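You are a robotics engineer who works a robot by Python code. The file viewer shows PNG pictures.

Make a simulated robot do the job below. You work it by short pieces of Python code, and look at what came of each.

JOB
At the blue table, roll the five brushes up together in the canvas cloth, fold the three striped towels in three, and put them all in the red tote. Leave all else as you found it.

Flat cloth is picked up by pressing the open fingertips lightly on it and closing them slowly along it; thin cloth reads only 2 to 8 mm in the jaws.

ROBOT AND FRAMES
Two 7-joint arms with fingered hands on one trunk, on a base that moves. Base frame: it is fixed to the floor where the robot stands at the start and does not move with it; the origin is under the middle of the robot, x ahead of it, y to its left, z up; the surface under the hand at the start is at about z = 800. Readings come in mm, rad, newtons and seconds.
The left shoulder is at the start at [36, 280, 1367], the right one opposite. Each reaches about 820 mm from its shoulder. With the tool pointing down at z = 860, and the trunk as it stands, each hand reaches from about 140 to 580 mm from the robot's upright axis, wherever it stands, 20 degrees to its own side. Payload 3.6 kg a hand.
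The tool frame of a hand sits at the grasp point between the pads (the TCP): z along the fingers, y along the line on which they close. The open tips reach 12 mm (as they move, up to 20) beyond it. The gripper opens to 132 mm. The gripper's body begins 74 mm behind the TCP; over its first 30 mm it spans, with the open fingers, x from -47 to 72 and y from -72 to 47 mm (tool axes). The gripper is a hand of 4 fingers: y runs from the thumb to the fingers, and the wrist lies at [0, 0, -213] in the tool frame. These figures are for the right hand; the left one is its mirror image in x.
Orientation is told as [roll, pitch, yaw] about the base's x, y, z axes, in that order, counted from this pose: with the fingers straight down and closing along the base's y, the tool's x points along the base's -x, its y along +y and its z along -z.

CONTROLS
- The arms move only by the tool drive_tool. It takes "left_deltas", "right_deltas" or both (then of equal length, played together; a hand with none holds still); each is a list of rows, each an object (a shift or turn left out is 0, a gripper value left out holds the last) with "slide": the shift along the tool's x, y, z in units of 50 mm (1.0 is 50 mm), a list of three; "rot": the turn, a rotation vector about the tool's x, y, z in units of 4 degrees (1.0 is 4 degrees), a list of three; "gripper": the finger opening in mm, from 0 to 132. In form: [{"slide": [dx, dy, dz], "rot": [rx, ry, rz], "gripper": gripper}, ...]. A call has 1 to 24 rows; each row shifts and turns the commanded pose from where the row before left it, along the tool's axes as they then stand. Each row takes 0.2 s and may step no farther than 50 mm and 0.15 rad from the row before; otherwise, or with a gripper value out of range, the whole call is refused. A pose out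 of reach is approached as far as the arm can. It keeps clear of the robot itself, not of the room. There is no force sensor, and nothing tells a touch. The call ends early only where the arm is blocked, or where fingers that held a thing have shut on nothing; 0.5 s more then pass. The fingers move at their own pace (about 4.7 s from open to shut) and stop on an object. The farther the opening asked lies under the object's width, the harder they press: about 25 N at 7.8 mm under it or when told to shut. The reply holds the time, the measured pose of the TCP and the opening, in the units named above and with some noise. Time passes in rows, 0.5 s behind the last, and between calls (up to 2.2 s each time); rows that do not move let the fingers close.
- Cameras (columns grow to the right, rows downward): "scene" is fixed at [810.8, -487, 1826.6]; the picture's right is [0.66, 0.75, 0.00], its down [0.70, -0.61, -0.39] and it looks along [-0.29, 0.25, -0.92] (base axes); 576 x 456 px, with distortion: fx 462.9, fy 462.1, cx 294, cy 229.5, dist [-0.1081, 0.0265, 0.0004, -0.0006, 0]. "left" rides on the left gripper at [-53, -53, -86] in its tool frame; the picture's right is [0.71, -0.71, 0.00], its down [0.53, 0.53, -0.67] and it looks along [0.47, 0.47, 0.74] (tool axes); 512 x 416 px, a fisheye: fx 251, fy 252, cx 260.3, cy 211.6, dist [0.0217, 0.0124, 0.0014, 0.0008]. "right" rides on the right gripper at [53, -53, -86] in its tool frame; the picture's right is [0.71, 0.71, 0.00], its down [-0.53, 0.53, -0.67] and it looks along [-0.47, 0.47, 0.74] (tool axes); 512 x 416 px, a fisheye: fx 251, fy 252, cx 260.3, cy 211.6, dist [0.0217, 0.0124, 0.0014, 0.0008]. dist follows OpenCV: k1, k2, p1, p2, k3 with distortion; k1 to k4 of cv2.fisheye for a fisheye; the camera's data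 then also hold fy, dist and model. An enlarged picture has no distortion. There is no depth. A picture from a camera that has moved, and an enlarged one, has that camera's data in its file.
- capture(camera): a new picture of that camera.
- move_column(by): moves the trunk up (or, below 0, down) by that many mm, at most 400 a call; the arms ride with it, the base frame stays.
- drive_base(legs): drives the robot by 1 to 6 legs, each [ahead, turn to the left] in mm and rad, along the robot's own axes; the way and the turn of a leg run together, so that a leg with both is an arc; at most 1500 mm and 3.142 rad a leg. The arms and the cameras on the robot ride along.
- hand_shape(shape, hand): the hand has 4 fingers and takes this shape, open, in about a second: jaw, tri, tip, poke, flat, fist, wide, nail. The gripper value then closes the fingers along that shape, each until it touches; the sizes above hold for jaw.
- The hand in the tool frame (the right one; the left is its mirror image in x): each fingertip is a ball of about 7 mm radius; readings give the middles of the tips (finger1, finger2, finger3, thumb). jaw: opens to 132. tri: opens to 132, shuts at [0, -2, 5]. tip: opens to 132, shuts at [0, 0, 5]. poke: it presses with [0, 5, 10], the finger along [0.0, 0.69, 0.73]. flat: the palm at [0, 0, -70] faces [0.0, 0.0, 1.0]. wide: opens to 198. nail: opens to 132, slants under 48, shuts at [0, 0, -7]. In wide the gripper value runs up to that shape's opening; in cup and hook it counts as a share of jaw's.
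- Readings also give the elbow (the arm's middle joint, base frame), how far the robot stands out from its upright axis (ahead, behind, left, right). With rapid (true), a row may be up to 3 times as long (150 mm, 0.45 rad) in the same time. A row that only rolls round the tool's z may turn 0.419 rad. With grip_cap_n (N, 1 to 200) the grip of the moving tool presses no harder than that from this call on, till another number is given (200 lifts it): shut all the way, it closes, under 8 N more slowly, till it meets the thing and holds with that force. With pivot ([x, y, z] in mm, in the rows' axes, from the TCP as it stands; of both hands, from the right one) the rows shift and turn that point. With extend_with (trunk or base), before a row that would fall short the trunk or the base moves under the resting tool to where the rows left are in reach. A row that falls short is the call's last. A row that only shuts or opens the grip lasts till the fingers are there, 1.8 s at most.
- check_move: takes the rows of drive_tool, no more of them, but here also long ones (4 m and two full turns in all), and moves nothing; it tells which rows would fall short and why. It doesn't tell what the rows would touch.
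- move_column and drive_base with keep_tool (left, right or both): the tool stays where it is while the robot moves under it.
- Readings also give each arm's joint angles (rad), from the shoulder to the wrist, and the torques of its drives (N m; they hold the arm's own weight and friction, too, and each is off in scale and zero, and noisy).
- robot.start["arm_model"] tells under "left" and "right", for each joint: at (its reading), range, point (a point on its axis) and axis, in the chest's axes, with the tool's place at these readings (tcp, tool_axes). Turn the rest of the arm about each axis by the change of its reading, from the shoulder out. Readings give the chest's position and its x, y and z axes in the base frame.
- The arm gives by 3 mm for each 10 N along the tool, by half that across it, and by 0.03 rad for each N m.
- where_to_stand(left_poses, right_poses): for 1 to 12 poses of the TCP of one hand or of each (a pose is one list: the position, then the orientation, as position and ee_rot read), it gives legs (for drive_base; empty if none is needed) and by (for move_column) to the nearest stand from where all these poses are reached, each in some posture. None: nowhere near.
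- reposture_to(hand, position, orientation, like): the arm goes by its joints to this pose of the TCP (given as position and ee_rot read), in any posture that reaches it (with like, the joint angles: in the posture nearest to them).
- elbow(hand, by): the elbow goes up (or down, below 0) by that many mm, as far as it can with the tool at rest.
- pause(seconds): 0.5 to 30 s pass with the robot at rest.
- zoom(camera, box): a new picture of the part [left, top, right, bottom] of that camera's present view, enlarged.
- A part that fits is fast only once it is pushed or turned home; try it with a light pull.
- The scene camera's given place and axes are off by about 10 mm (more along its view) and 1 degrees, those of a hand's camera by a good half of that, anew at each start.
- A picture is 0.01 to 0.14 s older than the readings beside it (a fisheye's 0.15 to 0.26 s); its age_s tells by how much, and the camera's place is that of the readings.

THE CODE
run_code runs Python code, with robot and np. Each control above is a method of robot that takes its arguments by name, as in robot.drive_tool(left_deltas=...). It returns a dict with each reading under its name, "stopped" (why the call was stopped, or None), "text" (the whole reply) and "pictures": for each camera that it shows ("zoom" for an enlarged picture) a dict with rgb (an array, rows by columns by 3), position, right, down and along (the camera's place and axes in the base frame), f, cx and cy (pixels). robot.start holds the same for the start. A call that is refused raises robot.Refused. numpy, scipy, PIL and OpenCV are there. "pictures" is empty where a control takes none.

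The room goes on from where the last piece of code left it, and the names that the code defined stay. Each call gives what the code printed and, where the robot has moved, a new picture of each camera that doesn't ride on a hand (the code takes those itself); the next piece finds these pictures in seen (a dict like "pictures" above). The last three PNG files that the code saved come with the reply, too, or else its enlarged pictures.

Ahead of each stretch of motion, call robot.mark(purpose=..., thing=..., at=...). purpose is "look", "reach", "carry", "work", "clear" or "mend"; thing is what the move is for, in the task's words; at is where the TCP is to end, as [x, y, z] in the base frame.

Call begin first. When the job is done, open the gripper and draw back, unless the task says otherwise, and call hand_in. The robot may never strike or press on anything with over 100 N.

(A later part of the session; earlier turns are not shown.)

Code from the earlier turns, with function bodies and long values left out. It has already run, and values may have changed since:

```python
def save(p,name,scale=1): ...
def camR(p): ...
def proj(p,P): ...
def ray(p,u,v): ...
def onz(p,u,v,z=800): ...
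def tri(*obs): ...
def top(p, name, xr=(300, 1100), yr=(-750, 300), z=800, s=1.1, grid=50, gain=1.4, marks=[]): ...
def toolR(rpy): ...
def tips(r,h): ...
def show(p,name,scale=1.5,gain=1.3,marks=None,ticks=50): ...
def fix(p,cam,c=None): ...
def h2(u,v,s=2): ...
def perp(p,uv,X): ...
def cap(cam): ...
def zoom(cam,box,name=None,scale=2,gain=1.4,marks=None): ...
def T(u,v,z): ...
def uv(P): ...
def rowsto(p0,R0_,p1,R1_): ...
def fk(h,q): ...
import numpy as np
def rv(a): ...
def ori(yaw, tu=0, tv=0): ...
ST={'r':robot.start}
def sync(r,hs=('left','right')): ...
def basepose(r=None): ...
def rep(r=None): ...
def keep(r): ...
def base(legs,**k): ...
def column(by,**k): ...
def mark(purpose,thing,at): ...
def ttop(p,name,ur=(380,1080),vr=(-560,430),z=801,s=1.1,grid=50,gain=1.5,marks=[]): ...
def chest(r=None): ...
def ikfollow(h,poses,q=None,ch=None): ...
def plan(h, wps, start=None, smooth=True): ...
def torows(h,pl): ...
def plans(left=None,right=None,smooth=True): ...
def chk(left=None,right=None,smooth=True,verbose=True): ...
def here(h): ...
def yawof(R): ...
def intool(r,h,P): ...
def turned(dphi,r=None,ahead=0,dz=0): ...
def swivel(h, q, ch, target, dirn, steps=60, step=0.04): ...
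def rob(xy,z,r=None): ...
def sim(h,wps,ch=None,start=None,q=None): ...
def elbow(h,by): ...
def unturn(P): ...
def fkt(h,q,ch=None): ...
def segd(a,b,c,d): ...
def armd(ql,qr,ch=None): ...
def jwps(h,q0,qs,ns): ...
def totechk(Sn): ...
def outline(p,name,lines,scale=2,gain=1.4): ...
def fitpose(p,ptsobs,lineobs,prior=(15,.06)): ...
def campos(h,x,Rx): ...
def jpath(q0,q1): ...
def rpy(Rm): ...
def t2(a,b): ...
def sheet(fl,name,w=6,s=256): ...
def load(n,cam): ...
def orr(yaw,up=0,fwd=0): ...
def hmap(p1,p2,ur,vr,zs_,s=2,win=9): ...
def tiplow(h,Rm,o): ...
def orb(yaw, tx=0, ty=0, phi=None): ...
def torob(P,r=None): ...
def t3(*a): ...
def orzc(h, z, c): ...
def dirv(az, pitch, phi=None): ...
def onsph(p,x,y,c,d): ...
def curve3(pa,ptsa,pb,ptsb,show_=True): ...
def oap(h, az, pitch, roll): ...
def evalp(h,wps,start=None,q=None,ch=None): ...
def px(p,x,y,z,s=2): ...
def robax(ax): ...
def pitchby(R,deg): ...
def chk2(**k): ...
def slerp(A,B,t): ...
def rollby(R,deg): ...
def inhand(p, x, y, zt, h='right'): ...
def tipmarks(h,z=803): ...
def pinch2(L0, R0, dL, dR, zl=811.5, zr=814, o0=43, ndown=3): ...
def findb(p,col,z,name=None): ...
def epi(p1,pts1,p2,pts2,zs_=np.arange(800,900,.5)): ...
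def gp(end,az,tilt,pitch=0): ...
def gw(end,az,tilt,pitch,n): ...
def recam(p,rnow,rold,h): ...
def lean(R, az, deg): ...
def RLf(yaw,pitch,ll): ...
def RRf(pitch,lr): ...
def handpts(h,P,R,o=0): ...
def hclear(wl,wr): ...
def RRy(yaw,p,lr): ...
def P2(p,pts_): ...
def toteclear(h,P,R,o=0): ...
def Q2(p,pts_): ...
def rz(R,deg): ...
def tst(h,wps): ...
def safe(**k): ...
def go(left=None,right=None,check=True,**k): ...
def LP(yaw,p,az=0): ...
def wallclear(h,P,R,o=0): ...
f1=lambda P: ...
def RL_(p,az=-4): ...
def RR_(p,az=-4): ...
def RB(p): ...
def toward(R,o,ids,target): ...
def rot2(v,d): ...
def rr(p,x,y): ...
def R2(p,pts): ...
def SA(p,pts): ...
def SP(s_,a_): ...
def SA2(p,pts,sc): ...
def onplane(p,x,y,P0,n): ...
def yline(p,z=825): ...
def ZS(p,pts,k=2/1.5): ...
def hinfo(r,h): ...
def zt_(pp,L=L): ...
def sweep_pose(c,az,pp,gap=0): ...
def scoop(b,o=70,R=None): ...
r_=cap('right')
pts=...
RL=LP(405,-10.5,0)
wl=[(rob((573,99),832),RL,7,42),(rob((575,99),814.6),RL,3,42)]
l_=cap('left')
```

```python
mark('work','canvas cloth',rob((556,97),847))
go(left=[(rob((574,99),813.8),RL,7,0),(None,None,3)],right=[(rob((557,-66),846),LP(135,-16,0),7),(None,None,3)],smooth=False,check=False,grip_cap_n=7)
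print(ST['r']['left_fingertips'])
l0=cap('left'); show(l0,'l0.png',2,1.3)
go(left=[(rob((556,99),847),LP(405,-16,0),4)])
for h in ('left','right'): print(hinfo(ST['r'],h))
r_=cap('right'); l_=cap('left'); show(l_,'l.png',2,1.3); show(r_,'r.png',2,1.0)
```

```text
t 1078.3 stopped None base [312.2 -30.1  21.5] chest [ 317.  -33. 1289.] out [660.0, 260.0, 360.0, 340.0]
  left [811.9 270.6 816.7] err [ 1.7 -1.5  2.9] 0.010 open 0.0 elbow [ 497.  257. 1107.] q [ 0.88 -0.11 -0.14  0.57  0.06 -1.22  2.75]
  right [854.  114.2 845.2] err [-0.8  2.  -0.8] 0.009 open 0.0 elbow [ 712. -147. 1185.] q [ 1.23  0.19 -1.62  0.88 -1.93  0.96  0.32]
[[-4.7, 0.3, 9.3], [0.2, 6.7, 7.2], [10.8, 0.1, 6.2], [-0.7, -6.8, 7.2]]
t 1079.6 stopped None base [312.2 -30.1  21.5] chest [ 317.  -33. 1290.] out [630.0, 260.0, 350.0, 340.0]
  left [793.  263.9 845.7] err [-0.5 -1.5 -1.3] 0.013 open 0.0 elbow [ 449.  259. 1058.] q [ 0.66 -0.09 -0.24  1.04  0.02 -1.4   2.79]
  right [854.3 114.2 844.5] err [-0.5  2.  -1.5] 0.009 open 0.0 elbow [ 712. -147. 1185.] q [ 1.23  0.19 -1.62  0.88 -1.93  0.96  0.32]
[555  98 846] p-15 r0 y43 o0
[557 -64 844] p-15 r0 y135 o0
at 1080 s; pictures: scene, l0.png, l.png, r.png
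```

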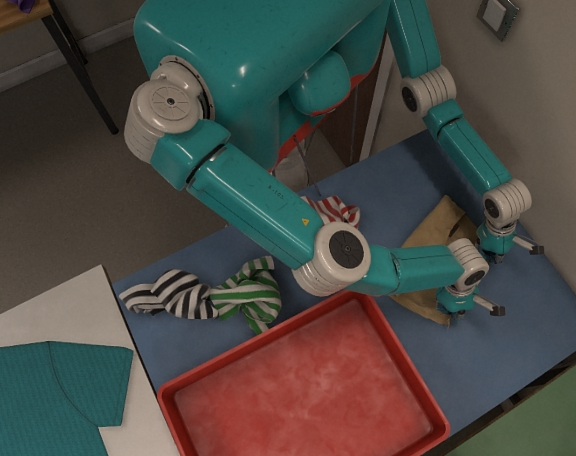

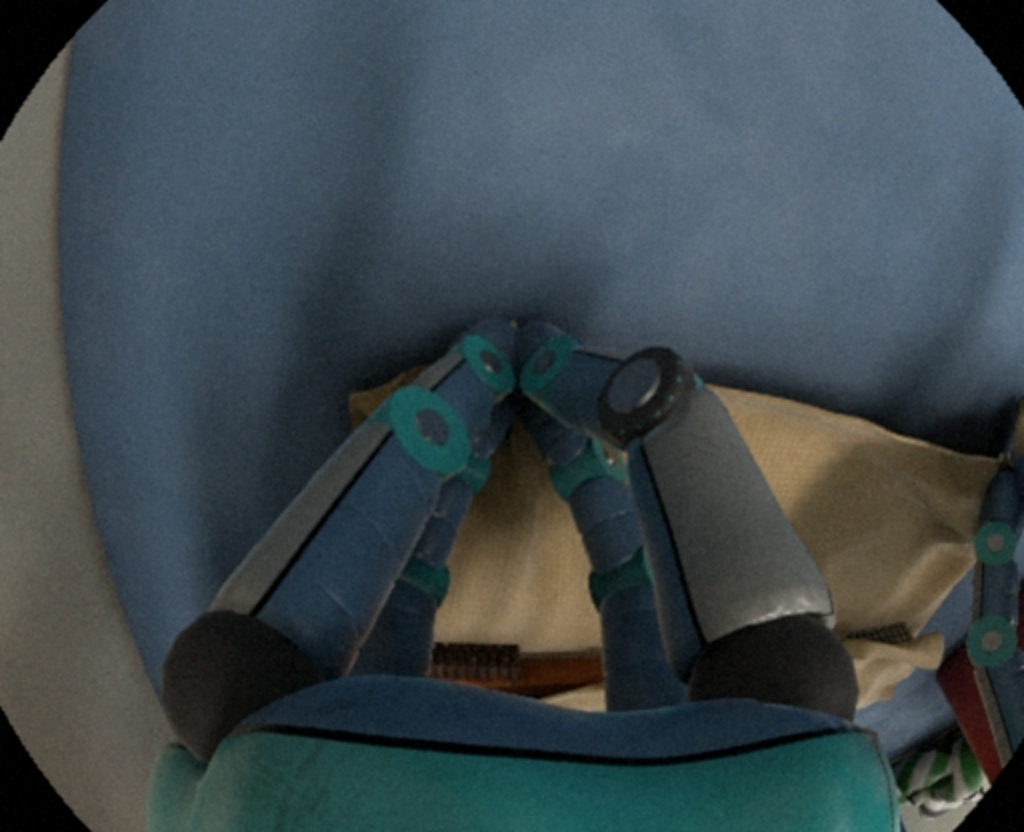

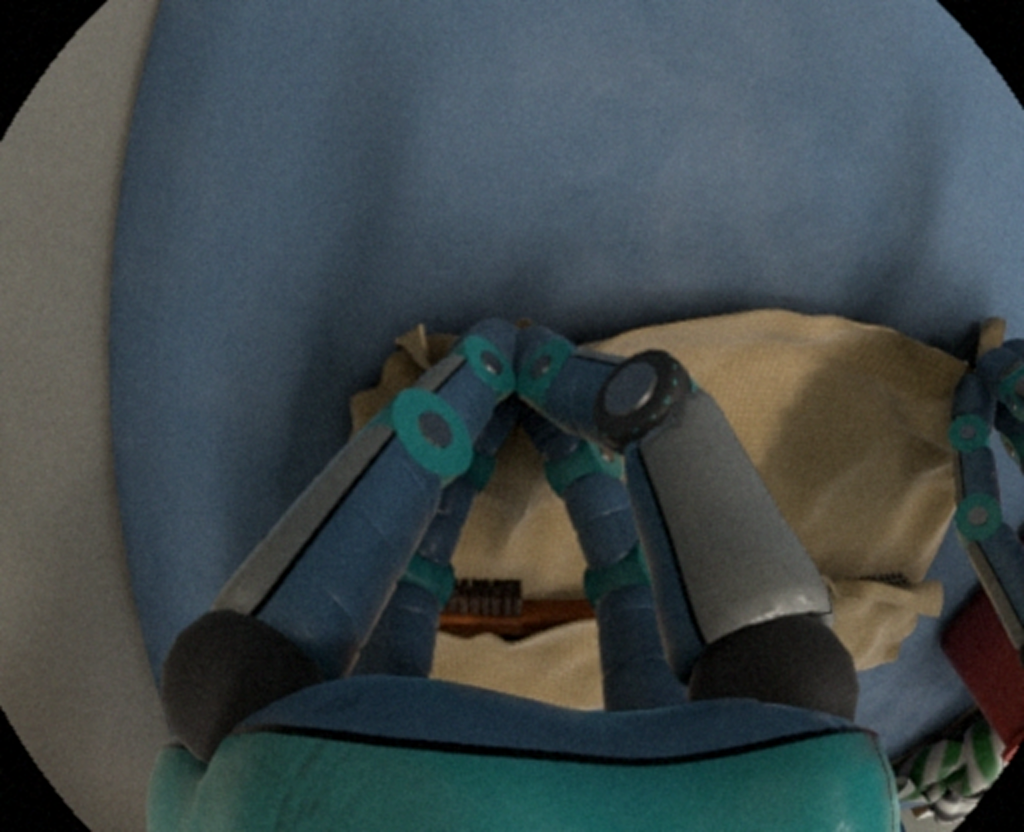

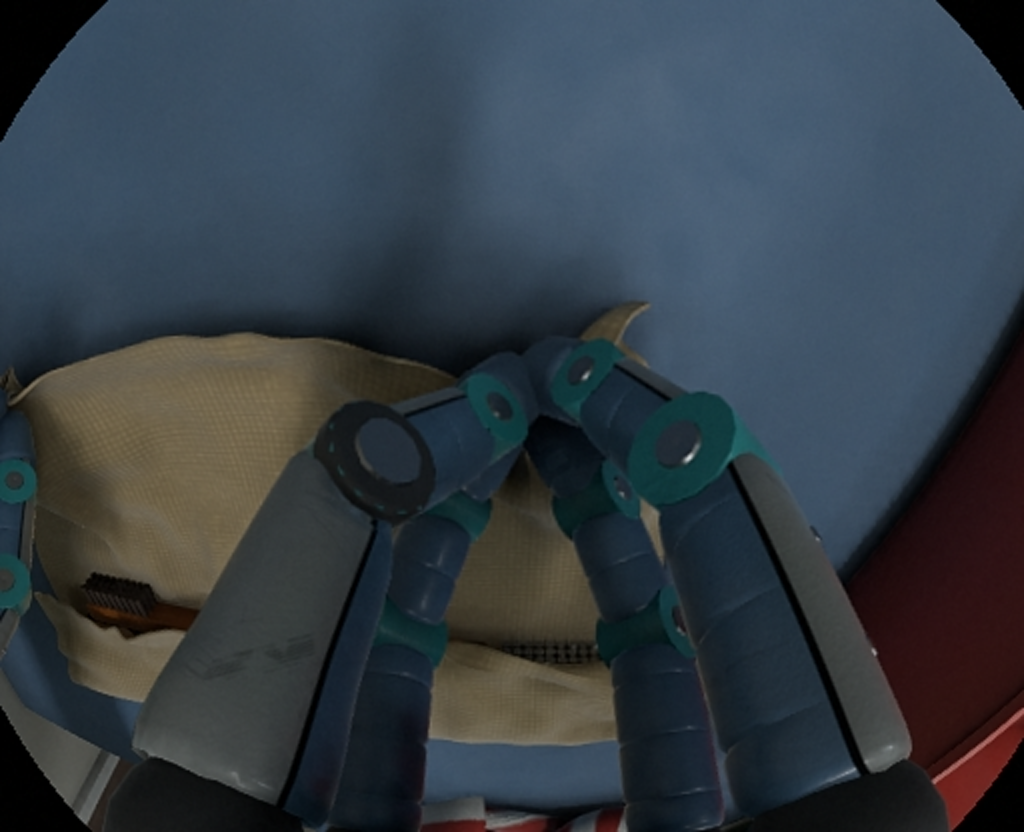

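```python
print('L',R2(l_,[(460,580,808),(520,581,808),(525,600,808),(590,600,808),(440,635,820),(590,620,820),(590,708,803),(940,585,810),(860,670,803)]))
print('R',R2(r_,[(88,574,808),(150,585,808),(195,610,808),(510,643,808),(595,643,808),(36,595,806),(70,680,803),(135,703,803),(440,740,803),(610,742,803)]))
print(t3((l_,770,310),(r_,230,334)))
zoom('scene',[360,170,530,340],'z.png',1.5,1.3)
```

```text
L [array([465.7, 120.1]), array([465.3,  97.5]), array([454.9,  95.7]), array([454. ,  70.4]), array([447.4, 128.3]), array([455.7,  71.8]), array([365.8,  62.9]), array([ 438. , -115.8]), array([ 366., -100.])]
R [array([463.9, 132.4]), array([464.1,  92.5]), array([452.7,  73. ]), array([448.2, -59.6]), array([447.2, -91.8]), array([435.8, 197.4]), array([345.3, 238.3]), array([341. , 178.8]), array([357.9, -23. ]), array([ 354. , -110.3])]
uv [833. 195. 805.] rob [567.  19. 805.] [0.2, 0.2]
[855.231  11.889 804.722]
at 1080 s; pictures: z.png
```

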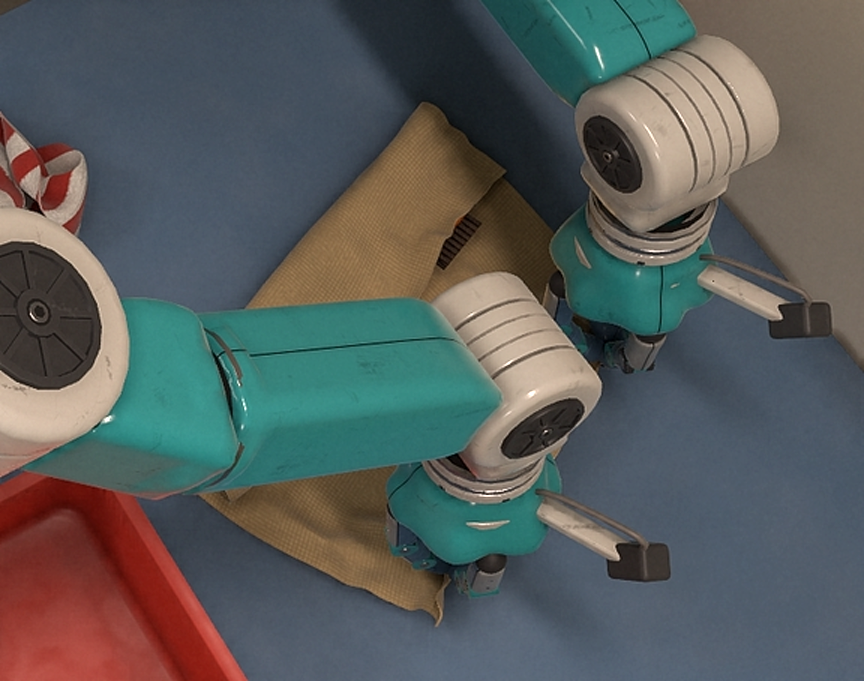

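```python
def pp(x,y,z,p):
    a=np.radians(-p); return rob((x-7*np.sin(a),y),z+7*np.cos(a))
PL=[(525,102,880,-22),(480,104,900,-28),(440,105,897,-33),(405,105,875,-38),(384,105,847,-42)]
PR=[(520,-74,888,-22),(470,-78,911,-28),(425,-79,908,-33),(385,-79,885,-37),(361,-79,850,-40)]
wl=[(pp(*a),LP(405,a[3],0),2 if i else 3) for i,a in enumerate(PL)]
wr=[(pp(*a),LP(135,a[3],0),2 if i else 3) for i,a in enumerate(PR)]
wl[-1]=wl[-1][:2]+(3,); wr[-1]=wr[-1][:2]+(3,)
tst('left',wl+[(pp(375,105,824,-45),LP(405,-45,0),3)]); tst('right',wr+[(pp(350,-79,816,-42),LP(135,-42,0),3)])
for w in wr+[(pp(350,-79,816,-42),LP(135,-42,0),3)]: print(toteclear('right',w[0],w[1],30))
print(hclear(wl,wr))
```

```text
left q [-0.24 -0.02 -0.63  1.85 -0.58 -1.    3.  ] elbow vmax 259 zmin 978 rob [-28. 255. 983.] err 0.0 ['every row is in reach']
right q [ 1.19  0.2  -2.14  1.81 -2.86  1.47  1.65] elbow vmax -164 zmin 1163 rob [ 320. -270. 1163.] err 0.4 ['every row is in reach']
68
53
34
34
28
24
[66, 73, 75, 75, 75]
at 1080 s; pictures: scene
```

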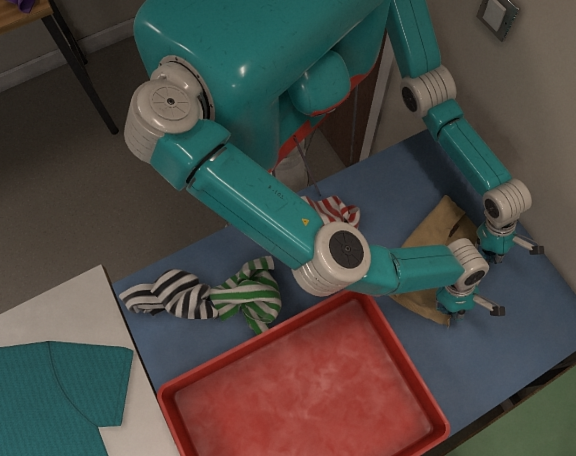

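```python
PL=[(525,102,880,-22),(480,104,900,-28),(440,105,897,-33),(405,105,875,-38),(386,105,850,-42)]
PR=[(520,-74,888,-21),(470,-78,911,-26),(425,-79,908,-30),(385,-79,885,-34),(363,-79,853,-36)]
wl=[(pp(*a),LP(403,a[3],0),n) for a,n in zip(PL,(3,2,2,2,3))]
wr=[(pp(*a),LP(135,a[3],0),n) for a,n in zip(PR,(3,2,2,2,3))]
mark('work','canvas cloth',wr[-1][0])
go(left=wl,right=wr)
for h in ('left','right'): print(hinfo(ST['r'],h))
r_=cap('right'); l_=cap('left'); show(l_,'l.png',2,1.3); show(r_,'r.png',2,1.0)
zoom('scene',[360,170,530,340],'z.png',1.5,1.3)
```

```text
t 1082.5 stopped None base [312.2 -30.1  21.5] chest [ 317.  -33. 1289.] out [400.0, 260.0, 350.0, 380.0]
  left [627.4 206.5 854.5] err [-1.3 -0.6 -0.7] 0.012 open 0.0 elbow [206. 168. 986.] q [-0.25 -0.13 -0.54  1.92 -0.51 -1.09  2.75]
  right [673.8  30.7 858.4] err [-1.3  3.  -0.3] 0.009 open 0.0 elbow [ 726. -207. 1168.] q [ 1.15  0.36 -1.89  1.92 -2.78  1.46  1.38]
[380 105 854] p-41 r0 y34 o0
[359 -76 858] p-35 r0 y140 o0
at 1083 s; pictures: scene, l.png, r.png, z.png
```

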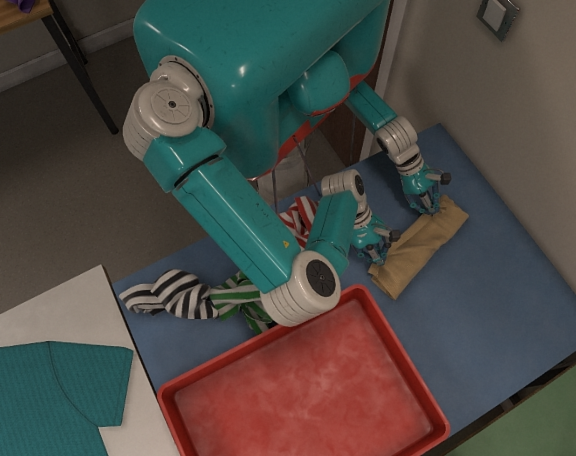

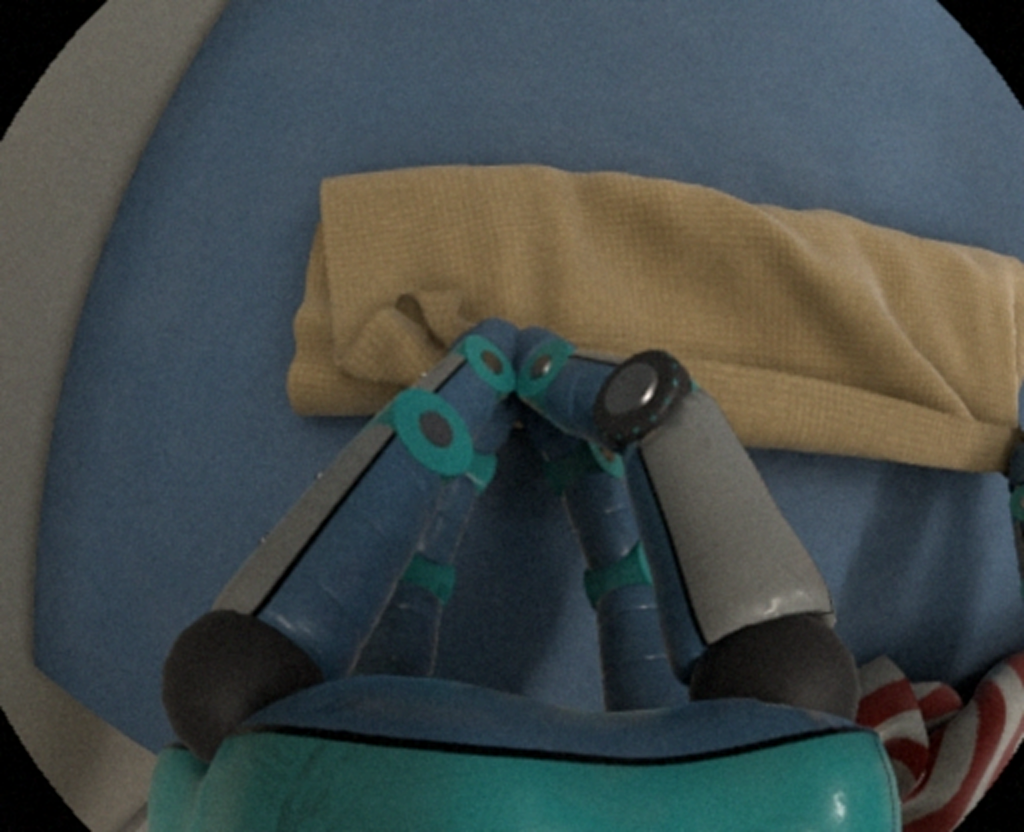

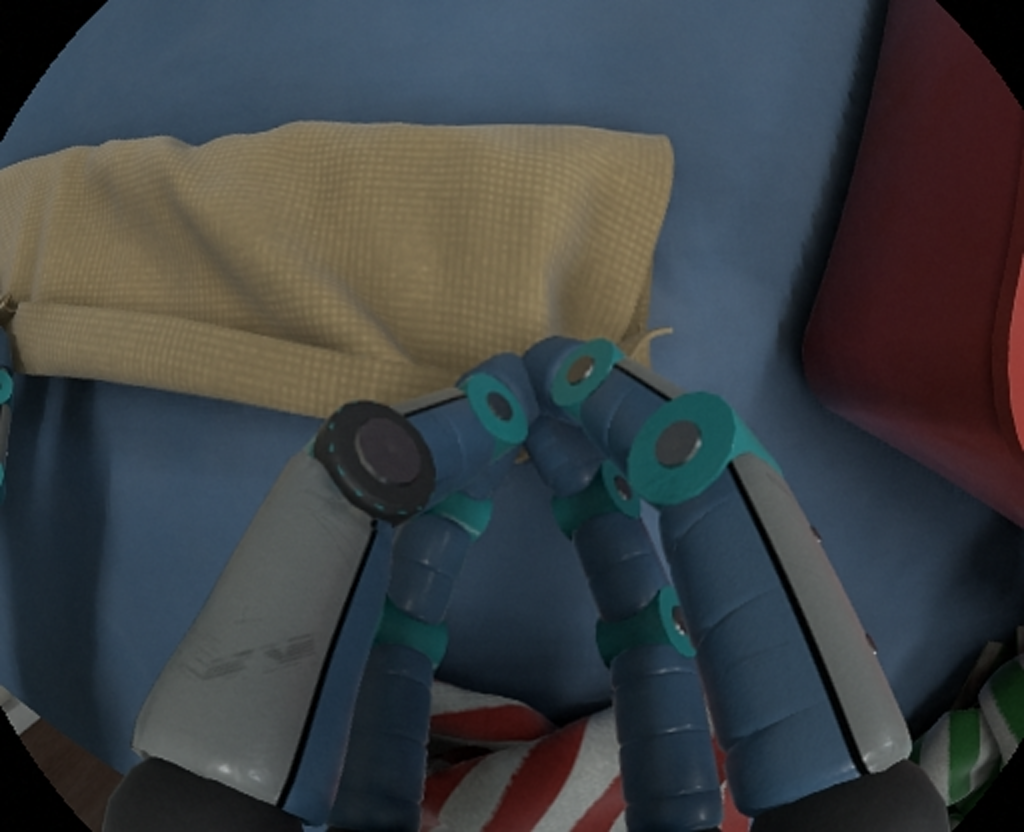

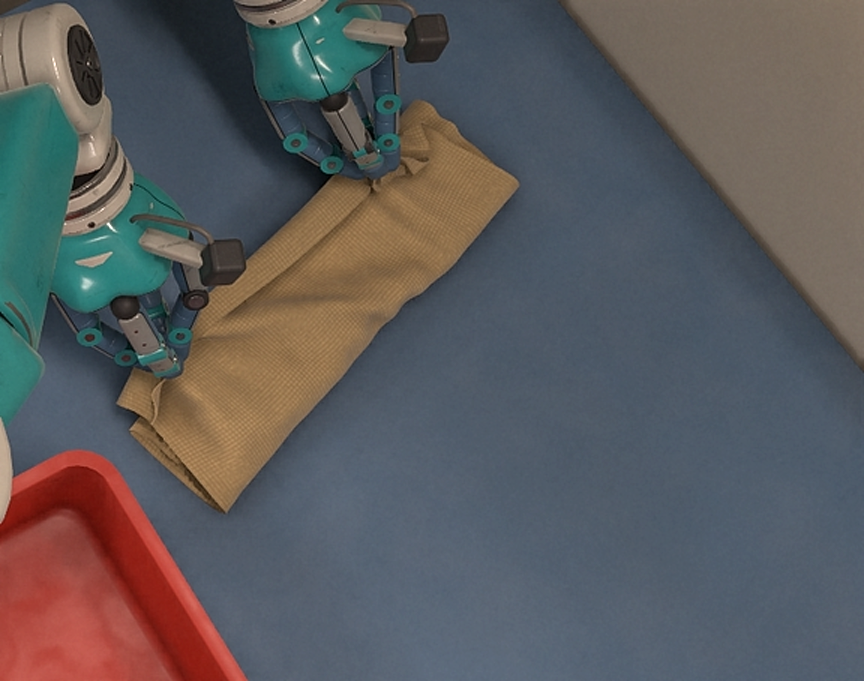

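```python
print('far fold L',R2(l_,[(322,180,815),(420,168,815),(530,165,815),(620,173,815),(700,186,815),(830,212,815),(1010,258,815)]))
print('far fold R',R2(r_,[(668,137,815),(560,126,815),(400,123,815),(300,122,815),(160,136,815),(60,150,815)]))
print('near L',R2(l_,[(295,412,805),(370,415,805)]))
t3((l_,1012,259),(r_,668,137)); 
sz=zoom('scene',[360,170,530,340],'z.png',1.5,1.3)
t3((l_,800,452),(r_,200,397)); t3((l_,800,377),(r_,190,322))
```

```text
far fold L [array([459. , 169.3]), array([458.6, 134.7]), array([456.8,  98.8]), array([453.4,  69.9]), array([449.6,  43.3]), array([444.1,  -6.1]), array([ 436.7, -105. ])]
far fold R [array([ 440.4, -118.9]), array([441.7, -86.6]), array([444. , -39.7]), array([448.3,  -7.3]), array([454. ,  48.3]), array([461.3, 102.7])]
near L [array([380.9, 181.6]), array([378.8, 154.1])]
uv [769.  19. 805.] rob [ 443. -122.  805.] [2.2, 2.2]
uv [643. 121. 823.] rob [363.  20. 823.] [0.7, 0.7]
uv [664. 130. 826.] rob [386.  21. 826.] [0.5, 0.5]
at 1083 s; pictures: z.png
```

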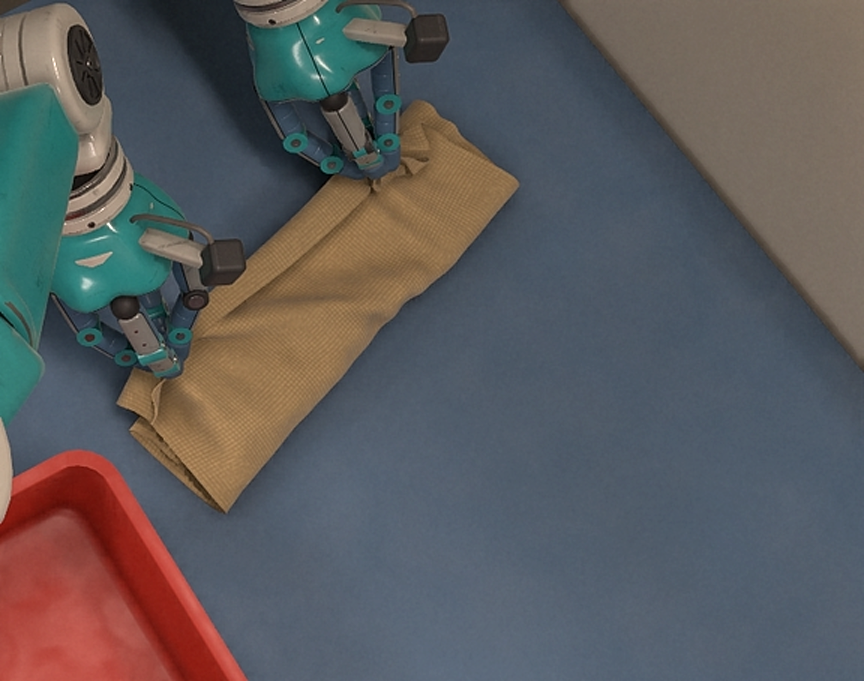

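```python
PL=[(374,107,836,-44),(364,109,818,-45)]
PR=[(350,-81,835,-36),(340,-82,814,-36)]
wl=[(pp(*a),LP(403,a[3],0),n) for a,n in zip(PL,(2,3))]
wr=[(pp(*a),LP(135,a[3],0),n) for a,n in zip(PR,(2,3))]
print([toteclear('right',w[0],w[1],30) for w in wr])
mark('work','canvas cloth',wr[-1][0])
go(left=wl,right=wr)
for h in ('left','right'): print(hinfo(ST['r'],h))
r_=cap('right'); l_=cap('left'); show(l_,'l.png',2,1.3); show(r_,'r.png',2,1.0)
sz=zoom('scene',[350,170,520,340],'z.png',1.5,1.3)
```

```text
[22, 22]
t 1084.6 stopped None base [312.2 -30.1  21.5] chest [ 317.  -33. 1289.] out [380.0, 260.0, 350.0, 370.0]
  left [605.5 201.5 823.7] err [-1.1 -1.2  0.8] 0.009 open 0.0 elbow [176. 157. 992.] q [-0.36 -0.12 -0.55  1.87 -0.59 -0.89  2.81]
  right [653.1  20.7 819.9] err [-1.8  4.3  0.2] 0.006 open 0.0 elbow [ 711. -203. 1140.] q [ 1.08  0.3  -1.97  1.85 -2.86  1.45  1.44]
[358 108 824] p-44 r0 y33 o0
[336 -77 820] p-35 r0 y140 o0
at 1085 s; pictures: scene, l.png, r.png, z.png
```

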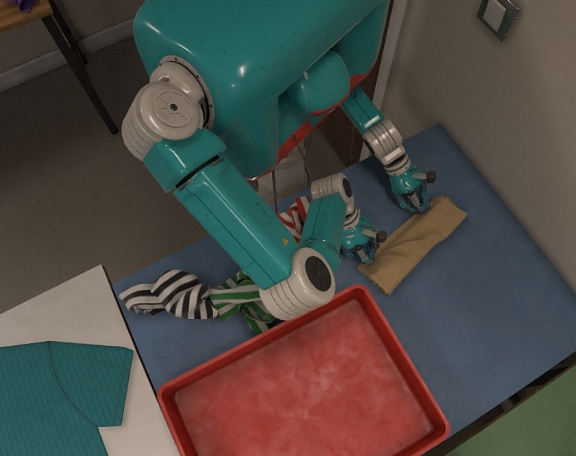

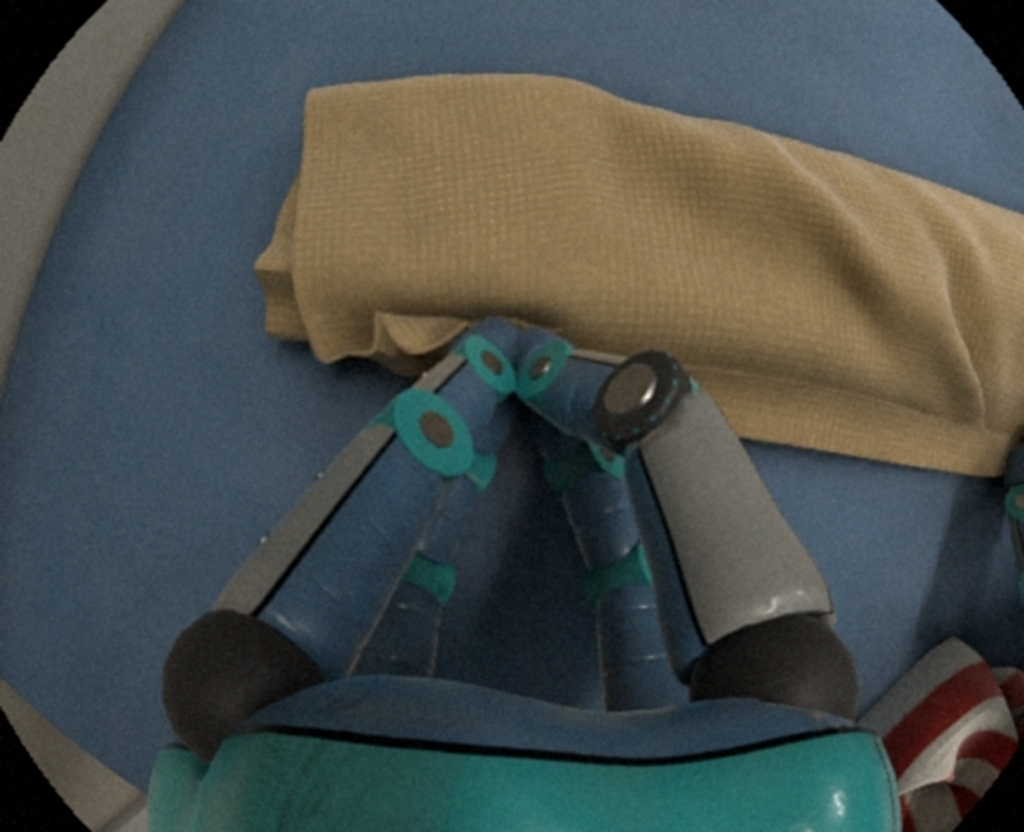

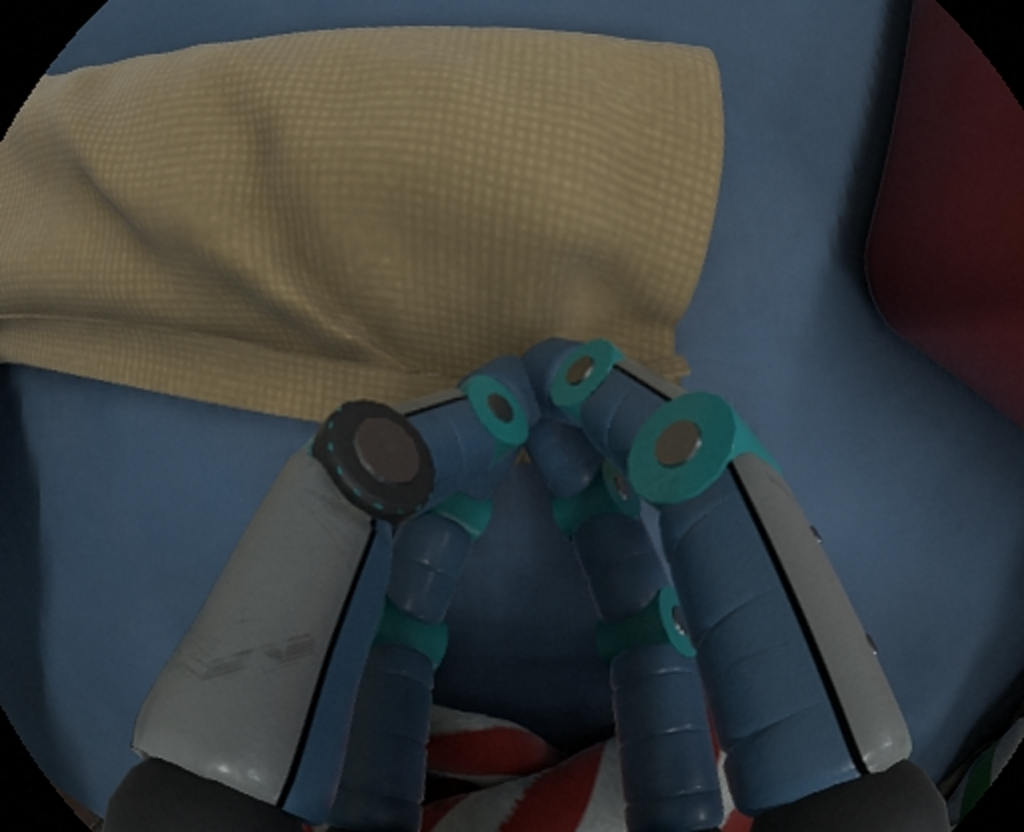

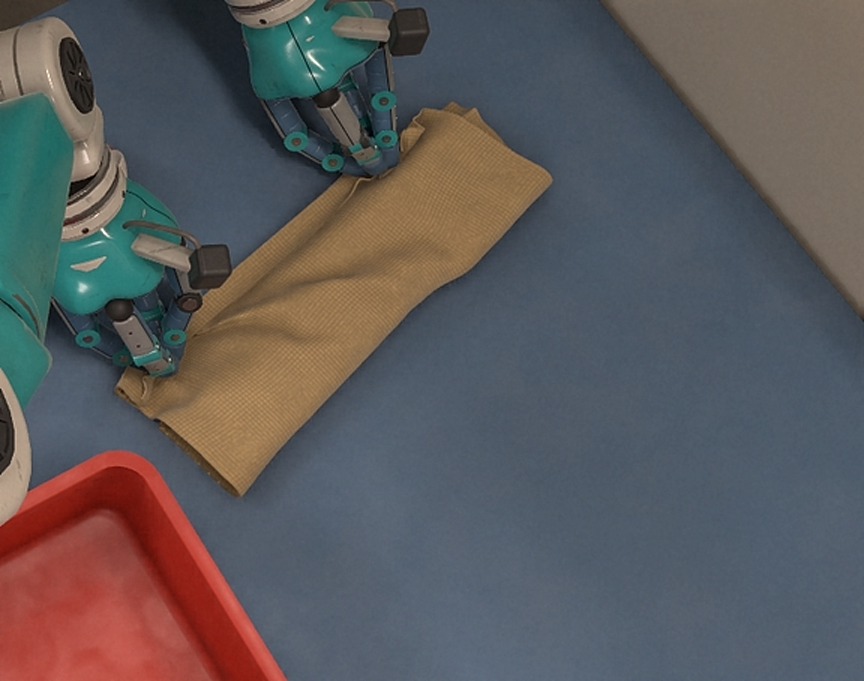

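```python
wl=[(pp(359,109,821,-45),LP(403,-45,0),5,26),(pp(340,109,845,-42),LP(403,-42,0),3,40)]
wr=[(pp(335,-81,817,-36),LP(135,-36,0),5,26),(pp(320,-76,845,-33),LP(135,-33,0),3,40)]
print([toteclear('right',w[0],w[1],w[3]) for w in wr])
tst('left',wl);tst('right',wr)
mark('clear','canvas cloth',wr[-1][0])
go(left=wl,right=wr,smooth=False)
for h in ('left','right'): print(hinfo(ST['r'],h))
r_=cap('right'); l_=cap('left'); show(l_,'l.png',2,1.3); show(r_,'r.png',2,1.0)
sz=zoom('scene',[350,170,520,340],'z.png',1.5,1.3)
```

```text
[25, 33]
left q [-0.41 -0.12 -0.59  2.   -0.58 -1.02  2.75] elbow vmax 156 zmin 992 rob [-74. 219. 997.] err 0.0 ['every row is in reach']
right q [ 1.13  0.32 -1.94  1.98 -2.77  1.51  1.45] elbow vmax -201 zmin 1144 rob [ 316. -308. 1158.] err 0.2 ['every row is in reach']
t 1086.6 stopped None base [312.2 -30.1  21.5] chest [ 317.  -33. 1289.] out [390.0, 260.0, 350.0, 370.0]
  left [582.5 194.1 850. ] err [-2.   0.1 -0.2] 0.010 open 40.1 elbow [162. 151. 997.] q [-0.41 -0.11 -0.6   2.01 -0.56 -1.04  2.74]
  right [632.9  18.2 850.7] err [-1.5  3.4 -0.2] 0.009 open 40.0 elbow [ 717. -203. 1153.] q [ 1.11  0.32 -1.91  1.98 -2.77  1.52  1.43]
[334 110 850] p-41 r0 y34 o40
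[316 -72 851] p-32 r0 y139 o40
at 1087 s; pictures: scene, l.png, r.png, z.png
```

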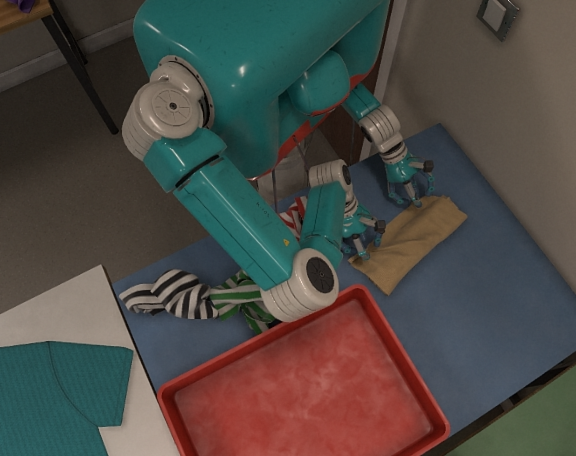

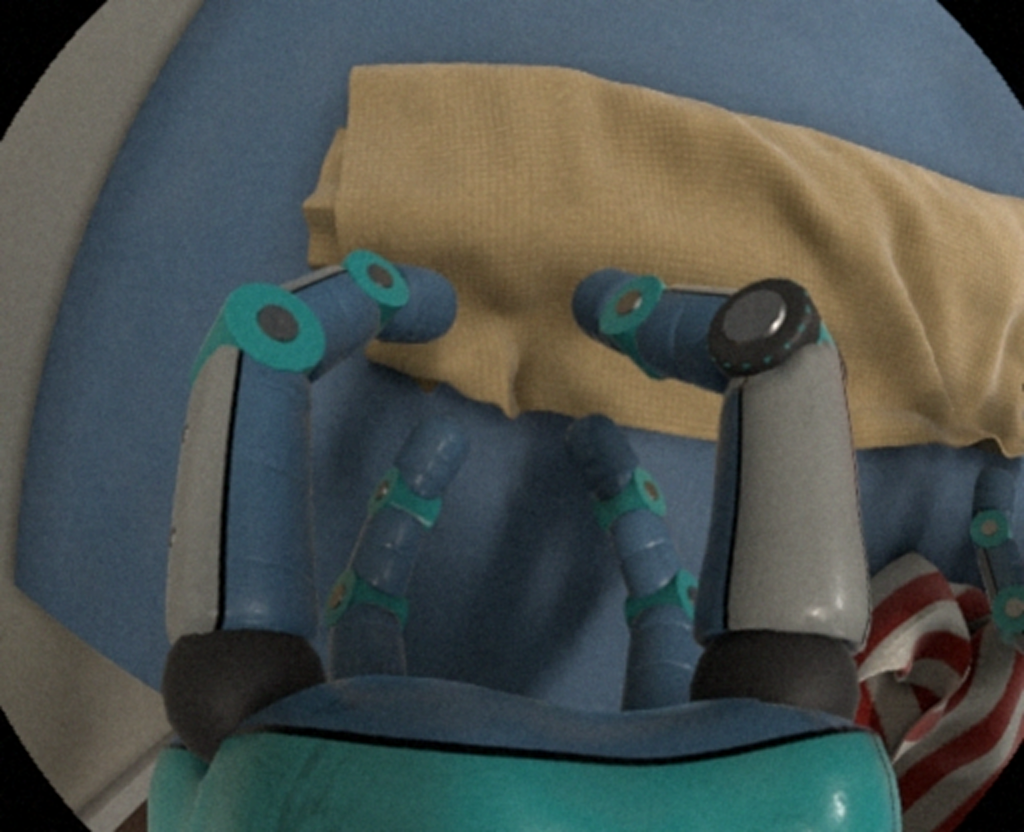

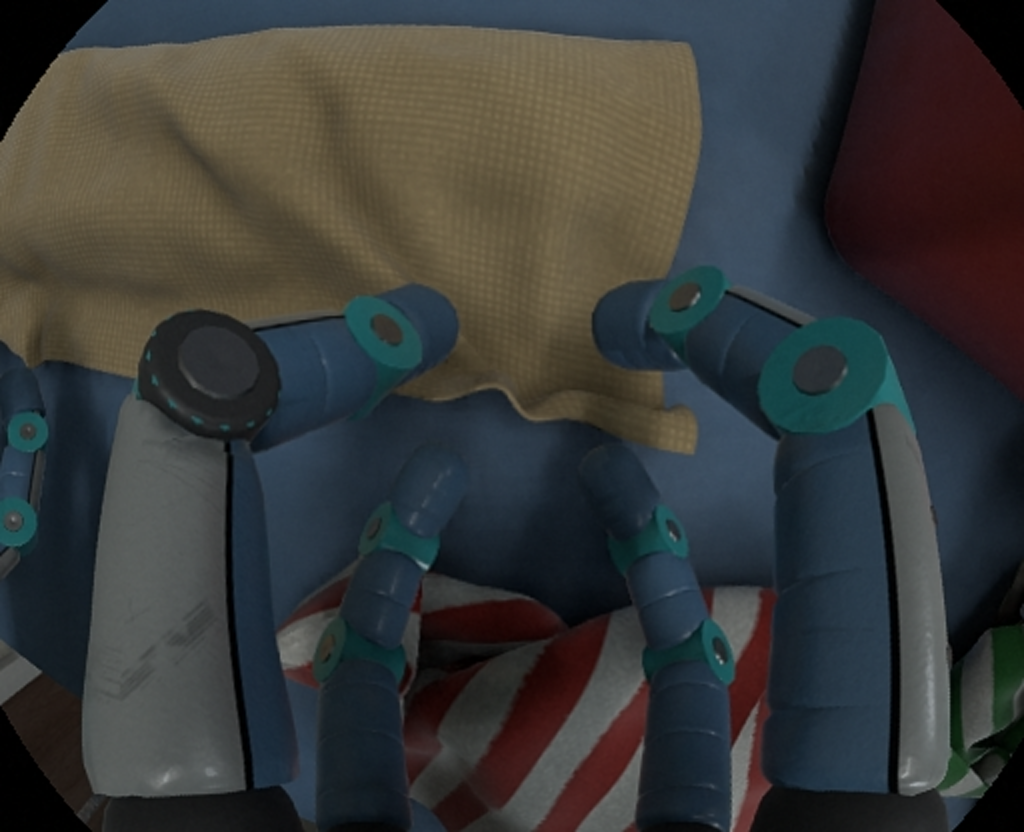

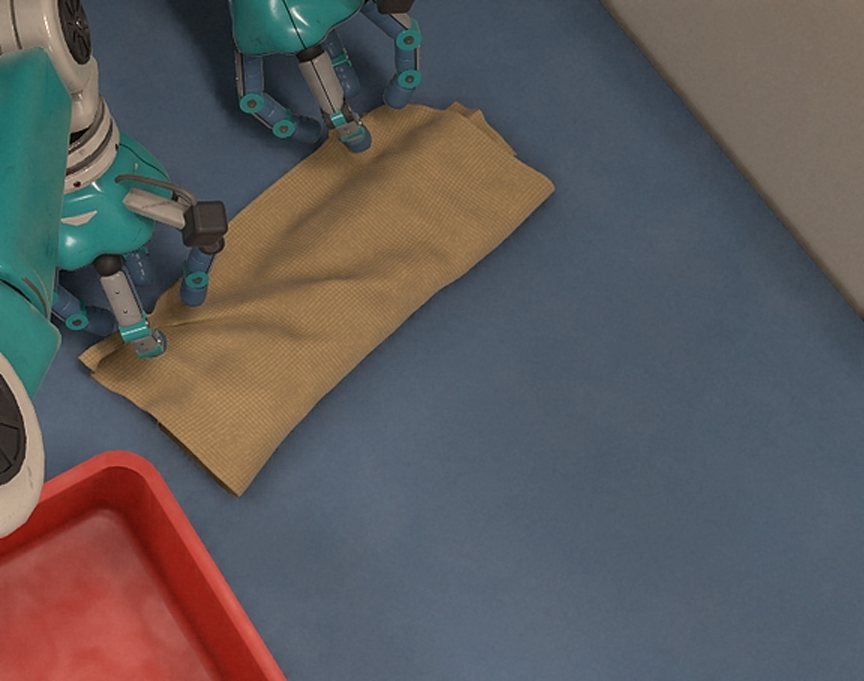

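```python
print('far L',R2(l_,[(352,68,815),(450,64,815),(570,68,815),(650,92,815),(740,113,815),(830,138,815),(930,172,815),(1010,198,815)]))
print('far R',R2(r_,[(690,43,815),(600,40,815),(500,30,815),(400,26,815),(300,28,815),(190,42,815),(70,50,815)]))
print('tail L',R2(l_,[(367,355,803),(430,382,803),(512,415,803),(600,416,803),(715,441,803),(860,448,803),(990,440,803)]))
print('tail R',R2(r_,[(695,452,803),(600,420,803),(530,418,803),(430,400,803),(140,378,803),(40,365,803)]))
print('inner near corner', R2(l_,[(310,263,804)]))
print('scene',ZS(sz,[(238,495,806),(160,428,805),(80,358,803),(553,187,806),(455,103,805),(410,104,803),(330,378,806),(440,290,806),(490,250,806)]))
def crop(p,box,name,sc=3,gain=1.3):
    from PIL import Image
    im=Image.fromarray(np.clip(p['rgb'].astype(float)*gain,0,255).astype(np.uint8)).crop(box)
    im.resize((im.width*sc,im.height*sc),Image.LANCZOS).save(name)
z2=zoom('scene',[345,225,435,305],'z2.png',1.5,1.4)
z3=zoom('scene',[400,180,480,260],'z3.png',1.5,1.4)
```

```text
far L [array([456.2, 165.7]), array([451.7, 130. ]), array([447.2,  89.2]), array([437.4,  62.8]), array([431.5,  31.2]), array([426.2,  -4.2]), array([420. , -51.9]), array([ 417.3, -102.3])]
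far R [array([ 421.6, -120.6]), array([419.3, -94. ]), array([421.9, -66.1]), array([425.3, -37.5]), array([429.9,  -6.2]), array([434.7,  34.2]), array([450.5,  94.5])]
tail L [array([351.8, 159. ]), array([342.1, 138.1]), array([330.8, 112.6]), array([329.6,  85.3]), array([320.5,  47.7]), array([315.6,  -9.9]), array([315.1, -83.1])]
tail R [array([ 300.2, -124.5]), array([310. , -94.8]), array([310.6, -74.5]), array([315.8, -45.8]), array([324.9,  58.2]), array([332.3, 115.2])]
inner near corner [array([384.9, 180. ])]
scene [array([ 425.2, -119.6]), array([ 365.5, -115.4]), array([ 301.6, -110.1]), array([462.8, 170.6]), array([382.9, 182.3]), array([360.9, 164.3]), array([426. , -24.7]), array([446.,  66.]), array([455.4, 108.5])]
at 1087 s; pictures: z2.png, z3.png
```

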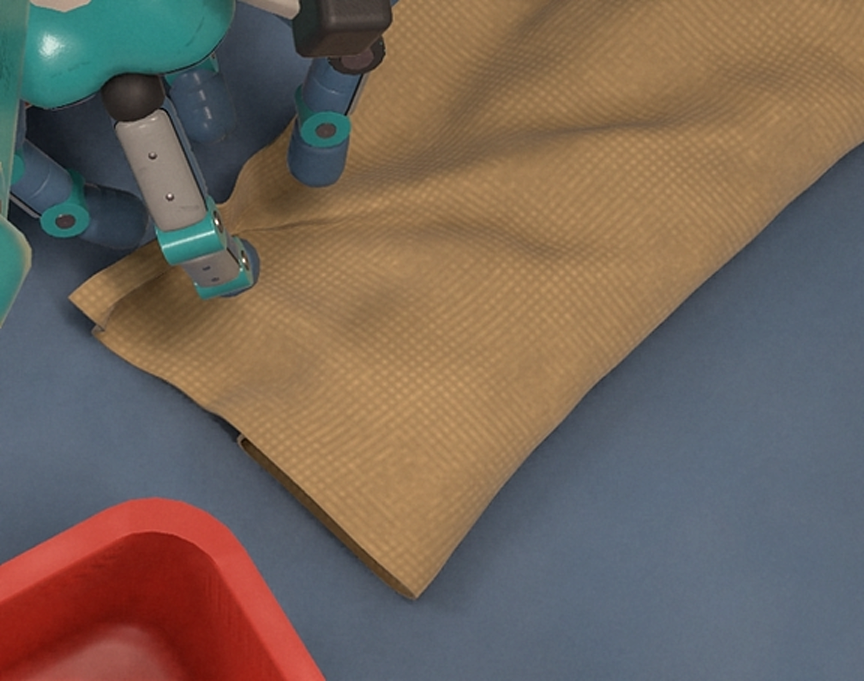

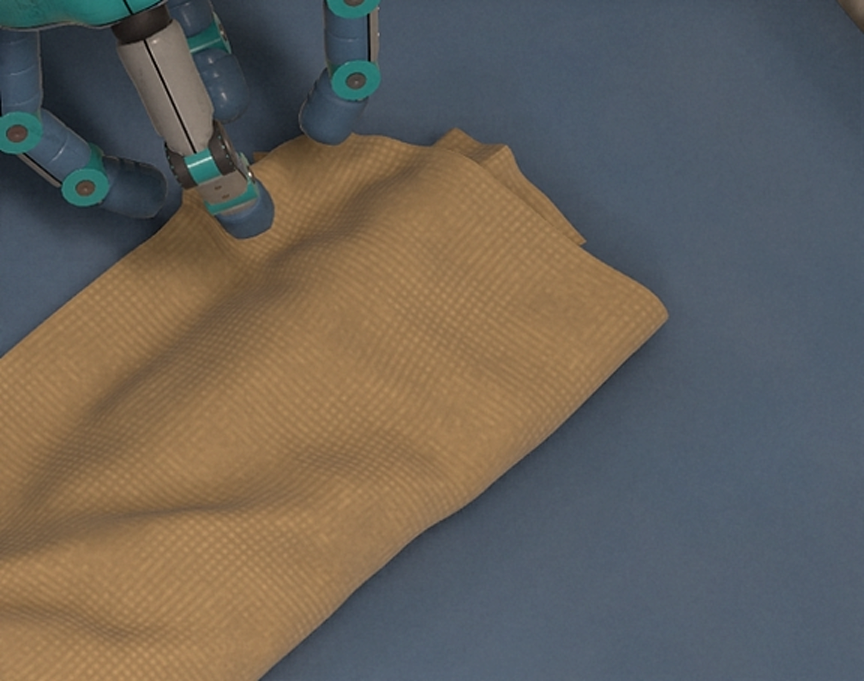

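```python
print('ridge',ZS(z3,[(420,185,818),(330,255,818),(240,335,818),(130,440,818),(50,500,818)]))
print('foot',ZS(z3,[(380,160,804),(280,235,804),(180,320,804),(70,410,804)]))
print('right end',ZS(z2,[(240,440,805),(415,598,805),(95,332,803),(330,320,815),(500,110,815)]))
```

```text
ridge [array([385.6, 152.9]), array([377.8, 116.8]), array([371.9,  78.6]), array([366.1,  31. ]), array([359.1,   1.1])]
foot [array([371.2, 160.7]), array([362. , 120.8]), array([354.8,  78.8]), array([346.4,  34.4])]
right end [array([ 363. , -114.1]), array([ 426.1, -119.9]), array([ 312.9, -114. ]), array([362.4, -73.6]), array([362.7,   8.3])]
at 1087 s; pictures: none, as the robot has not moved
```

```python
wl=[(rob((375,100),872),LP(403,-26,-3),6,80),(rob((402,86),866),LP(404,-14,-7),7,122),(rob((405,84),850),LP(405,-12,-8),4,132)]
wr=[(rob((358,-62),872),LP(135,-20,-1),6,80),(rob((390,-53),866),LP(135,-8,-2),7,120),(rob((392,-52),850),LP(135,-6,-2),4,125)]
tst('left',wl+[(rob((411,83),815),LP(405,0,-8),4)]);tst('right',wr+[(rob((393.5,-52),817),LP(135,0,-2),4)])
print(hclear(wl,wr),[toteclear('right',w[0],w[1],w[3]) for w in wr],toteclear('right',rob((393.5,-52),817),LP(135,0,-2),125))
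```

```text
left q [ 0.32 -0.32 -0.12  1.36 -0.25 -1.71  2.5 ] elbow vmax 177 zmin 989 rob [ 135.  170. 1017.] err 0.1 ['every row is in reach']
right q [ 1.15  0.3  -1.66  1.36 -1.92  1.1   0.64] elbow vmax -188 zmin 1162 rob [ 322. -296. 1168.] err 0.0 ['every row is in reach']
[56, 35, 32] [48, 45, 45] 44
at 1087 s; pictures: scene
```

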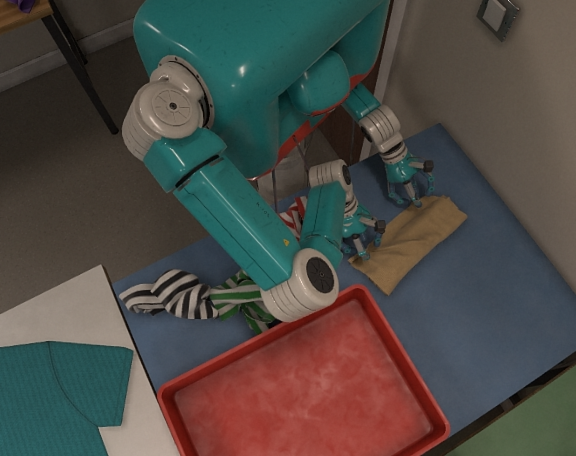

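```python
mark('reach','roll of brushes',rob((402,16),816))
go(left=wl,right=wr,grip_cap_n=7)
for h in ('left','right'): print(hinfo(ST['r'],h))
r_=cap('right'); l_=cap('left')
show(l_,'l.png',2,1.3,tipmarks('left',810)); show(r_,'r.png',2,1.0,tipmarks('right',810))
sz=zoom('scene',[350,170,520,340],'z.png',1.5,1.3)
```

```text
t 1090.7 stopped None base [312.2 -30.1  21.5] chest [ 317.  -33. 1288.] out [480.0, 260.0, 350.0, 370.0]
  left [657.  195.8 848.8] err [-1.5 -0.4 -1.2] 0.011 open 131.9 elbow [333. 214. 993.] q [ 0.2  -0.14 -0.4   1.68 -0.12 -1.7   2.66]
  right [695.1  67.4 848.8] err [-1.   2.5 -1.2] 0.009 open 125.3 elbow [ 732. -195. 1186.] q [ 1.2   0.35 -1.66  1.54 -2.05  1.17  0.82]
[403  84 849] p-11 r-1 y35 o131
[392 -49 849] p-5 r0 y132 o125
at 1091 s; pictures: scene, l.png, r.png, z.png
```

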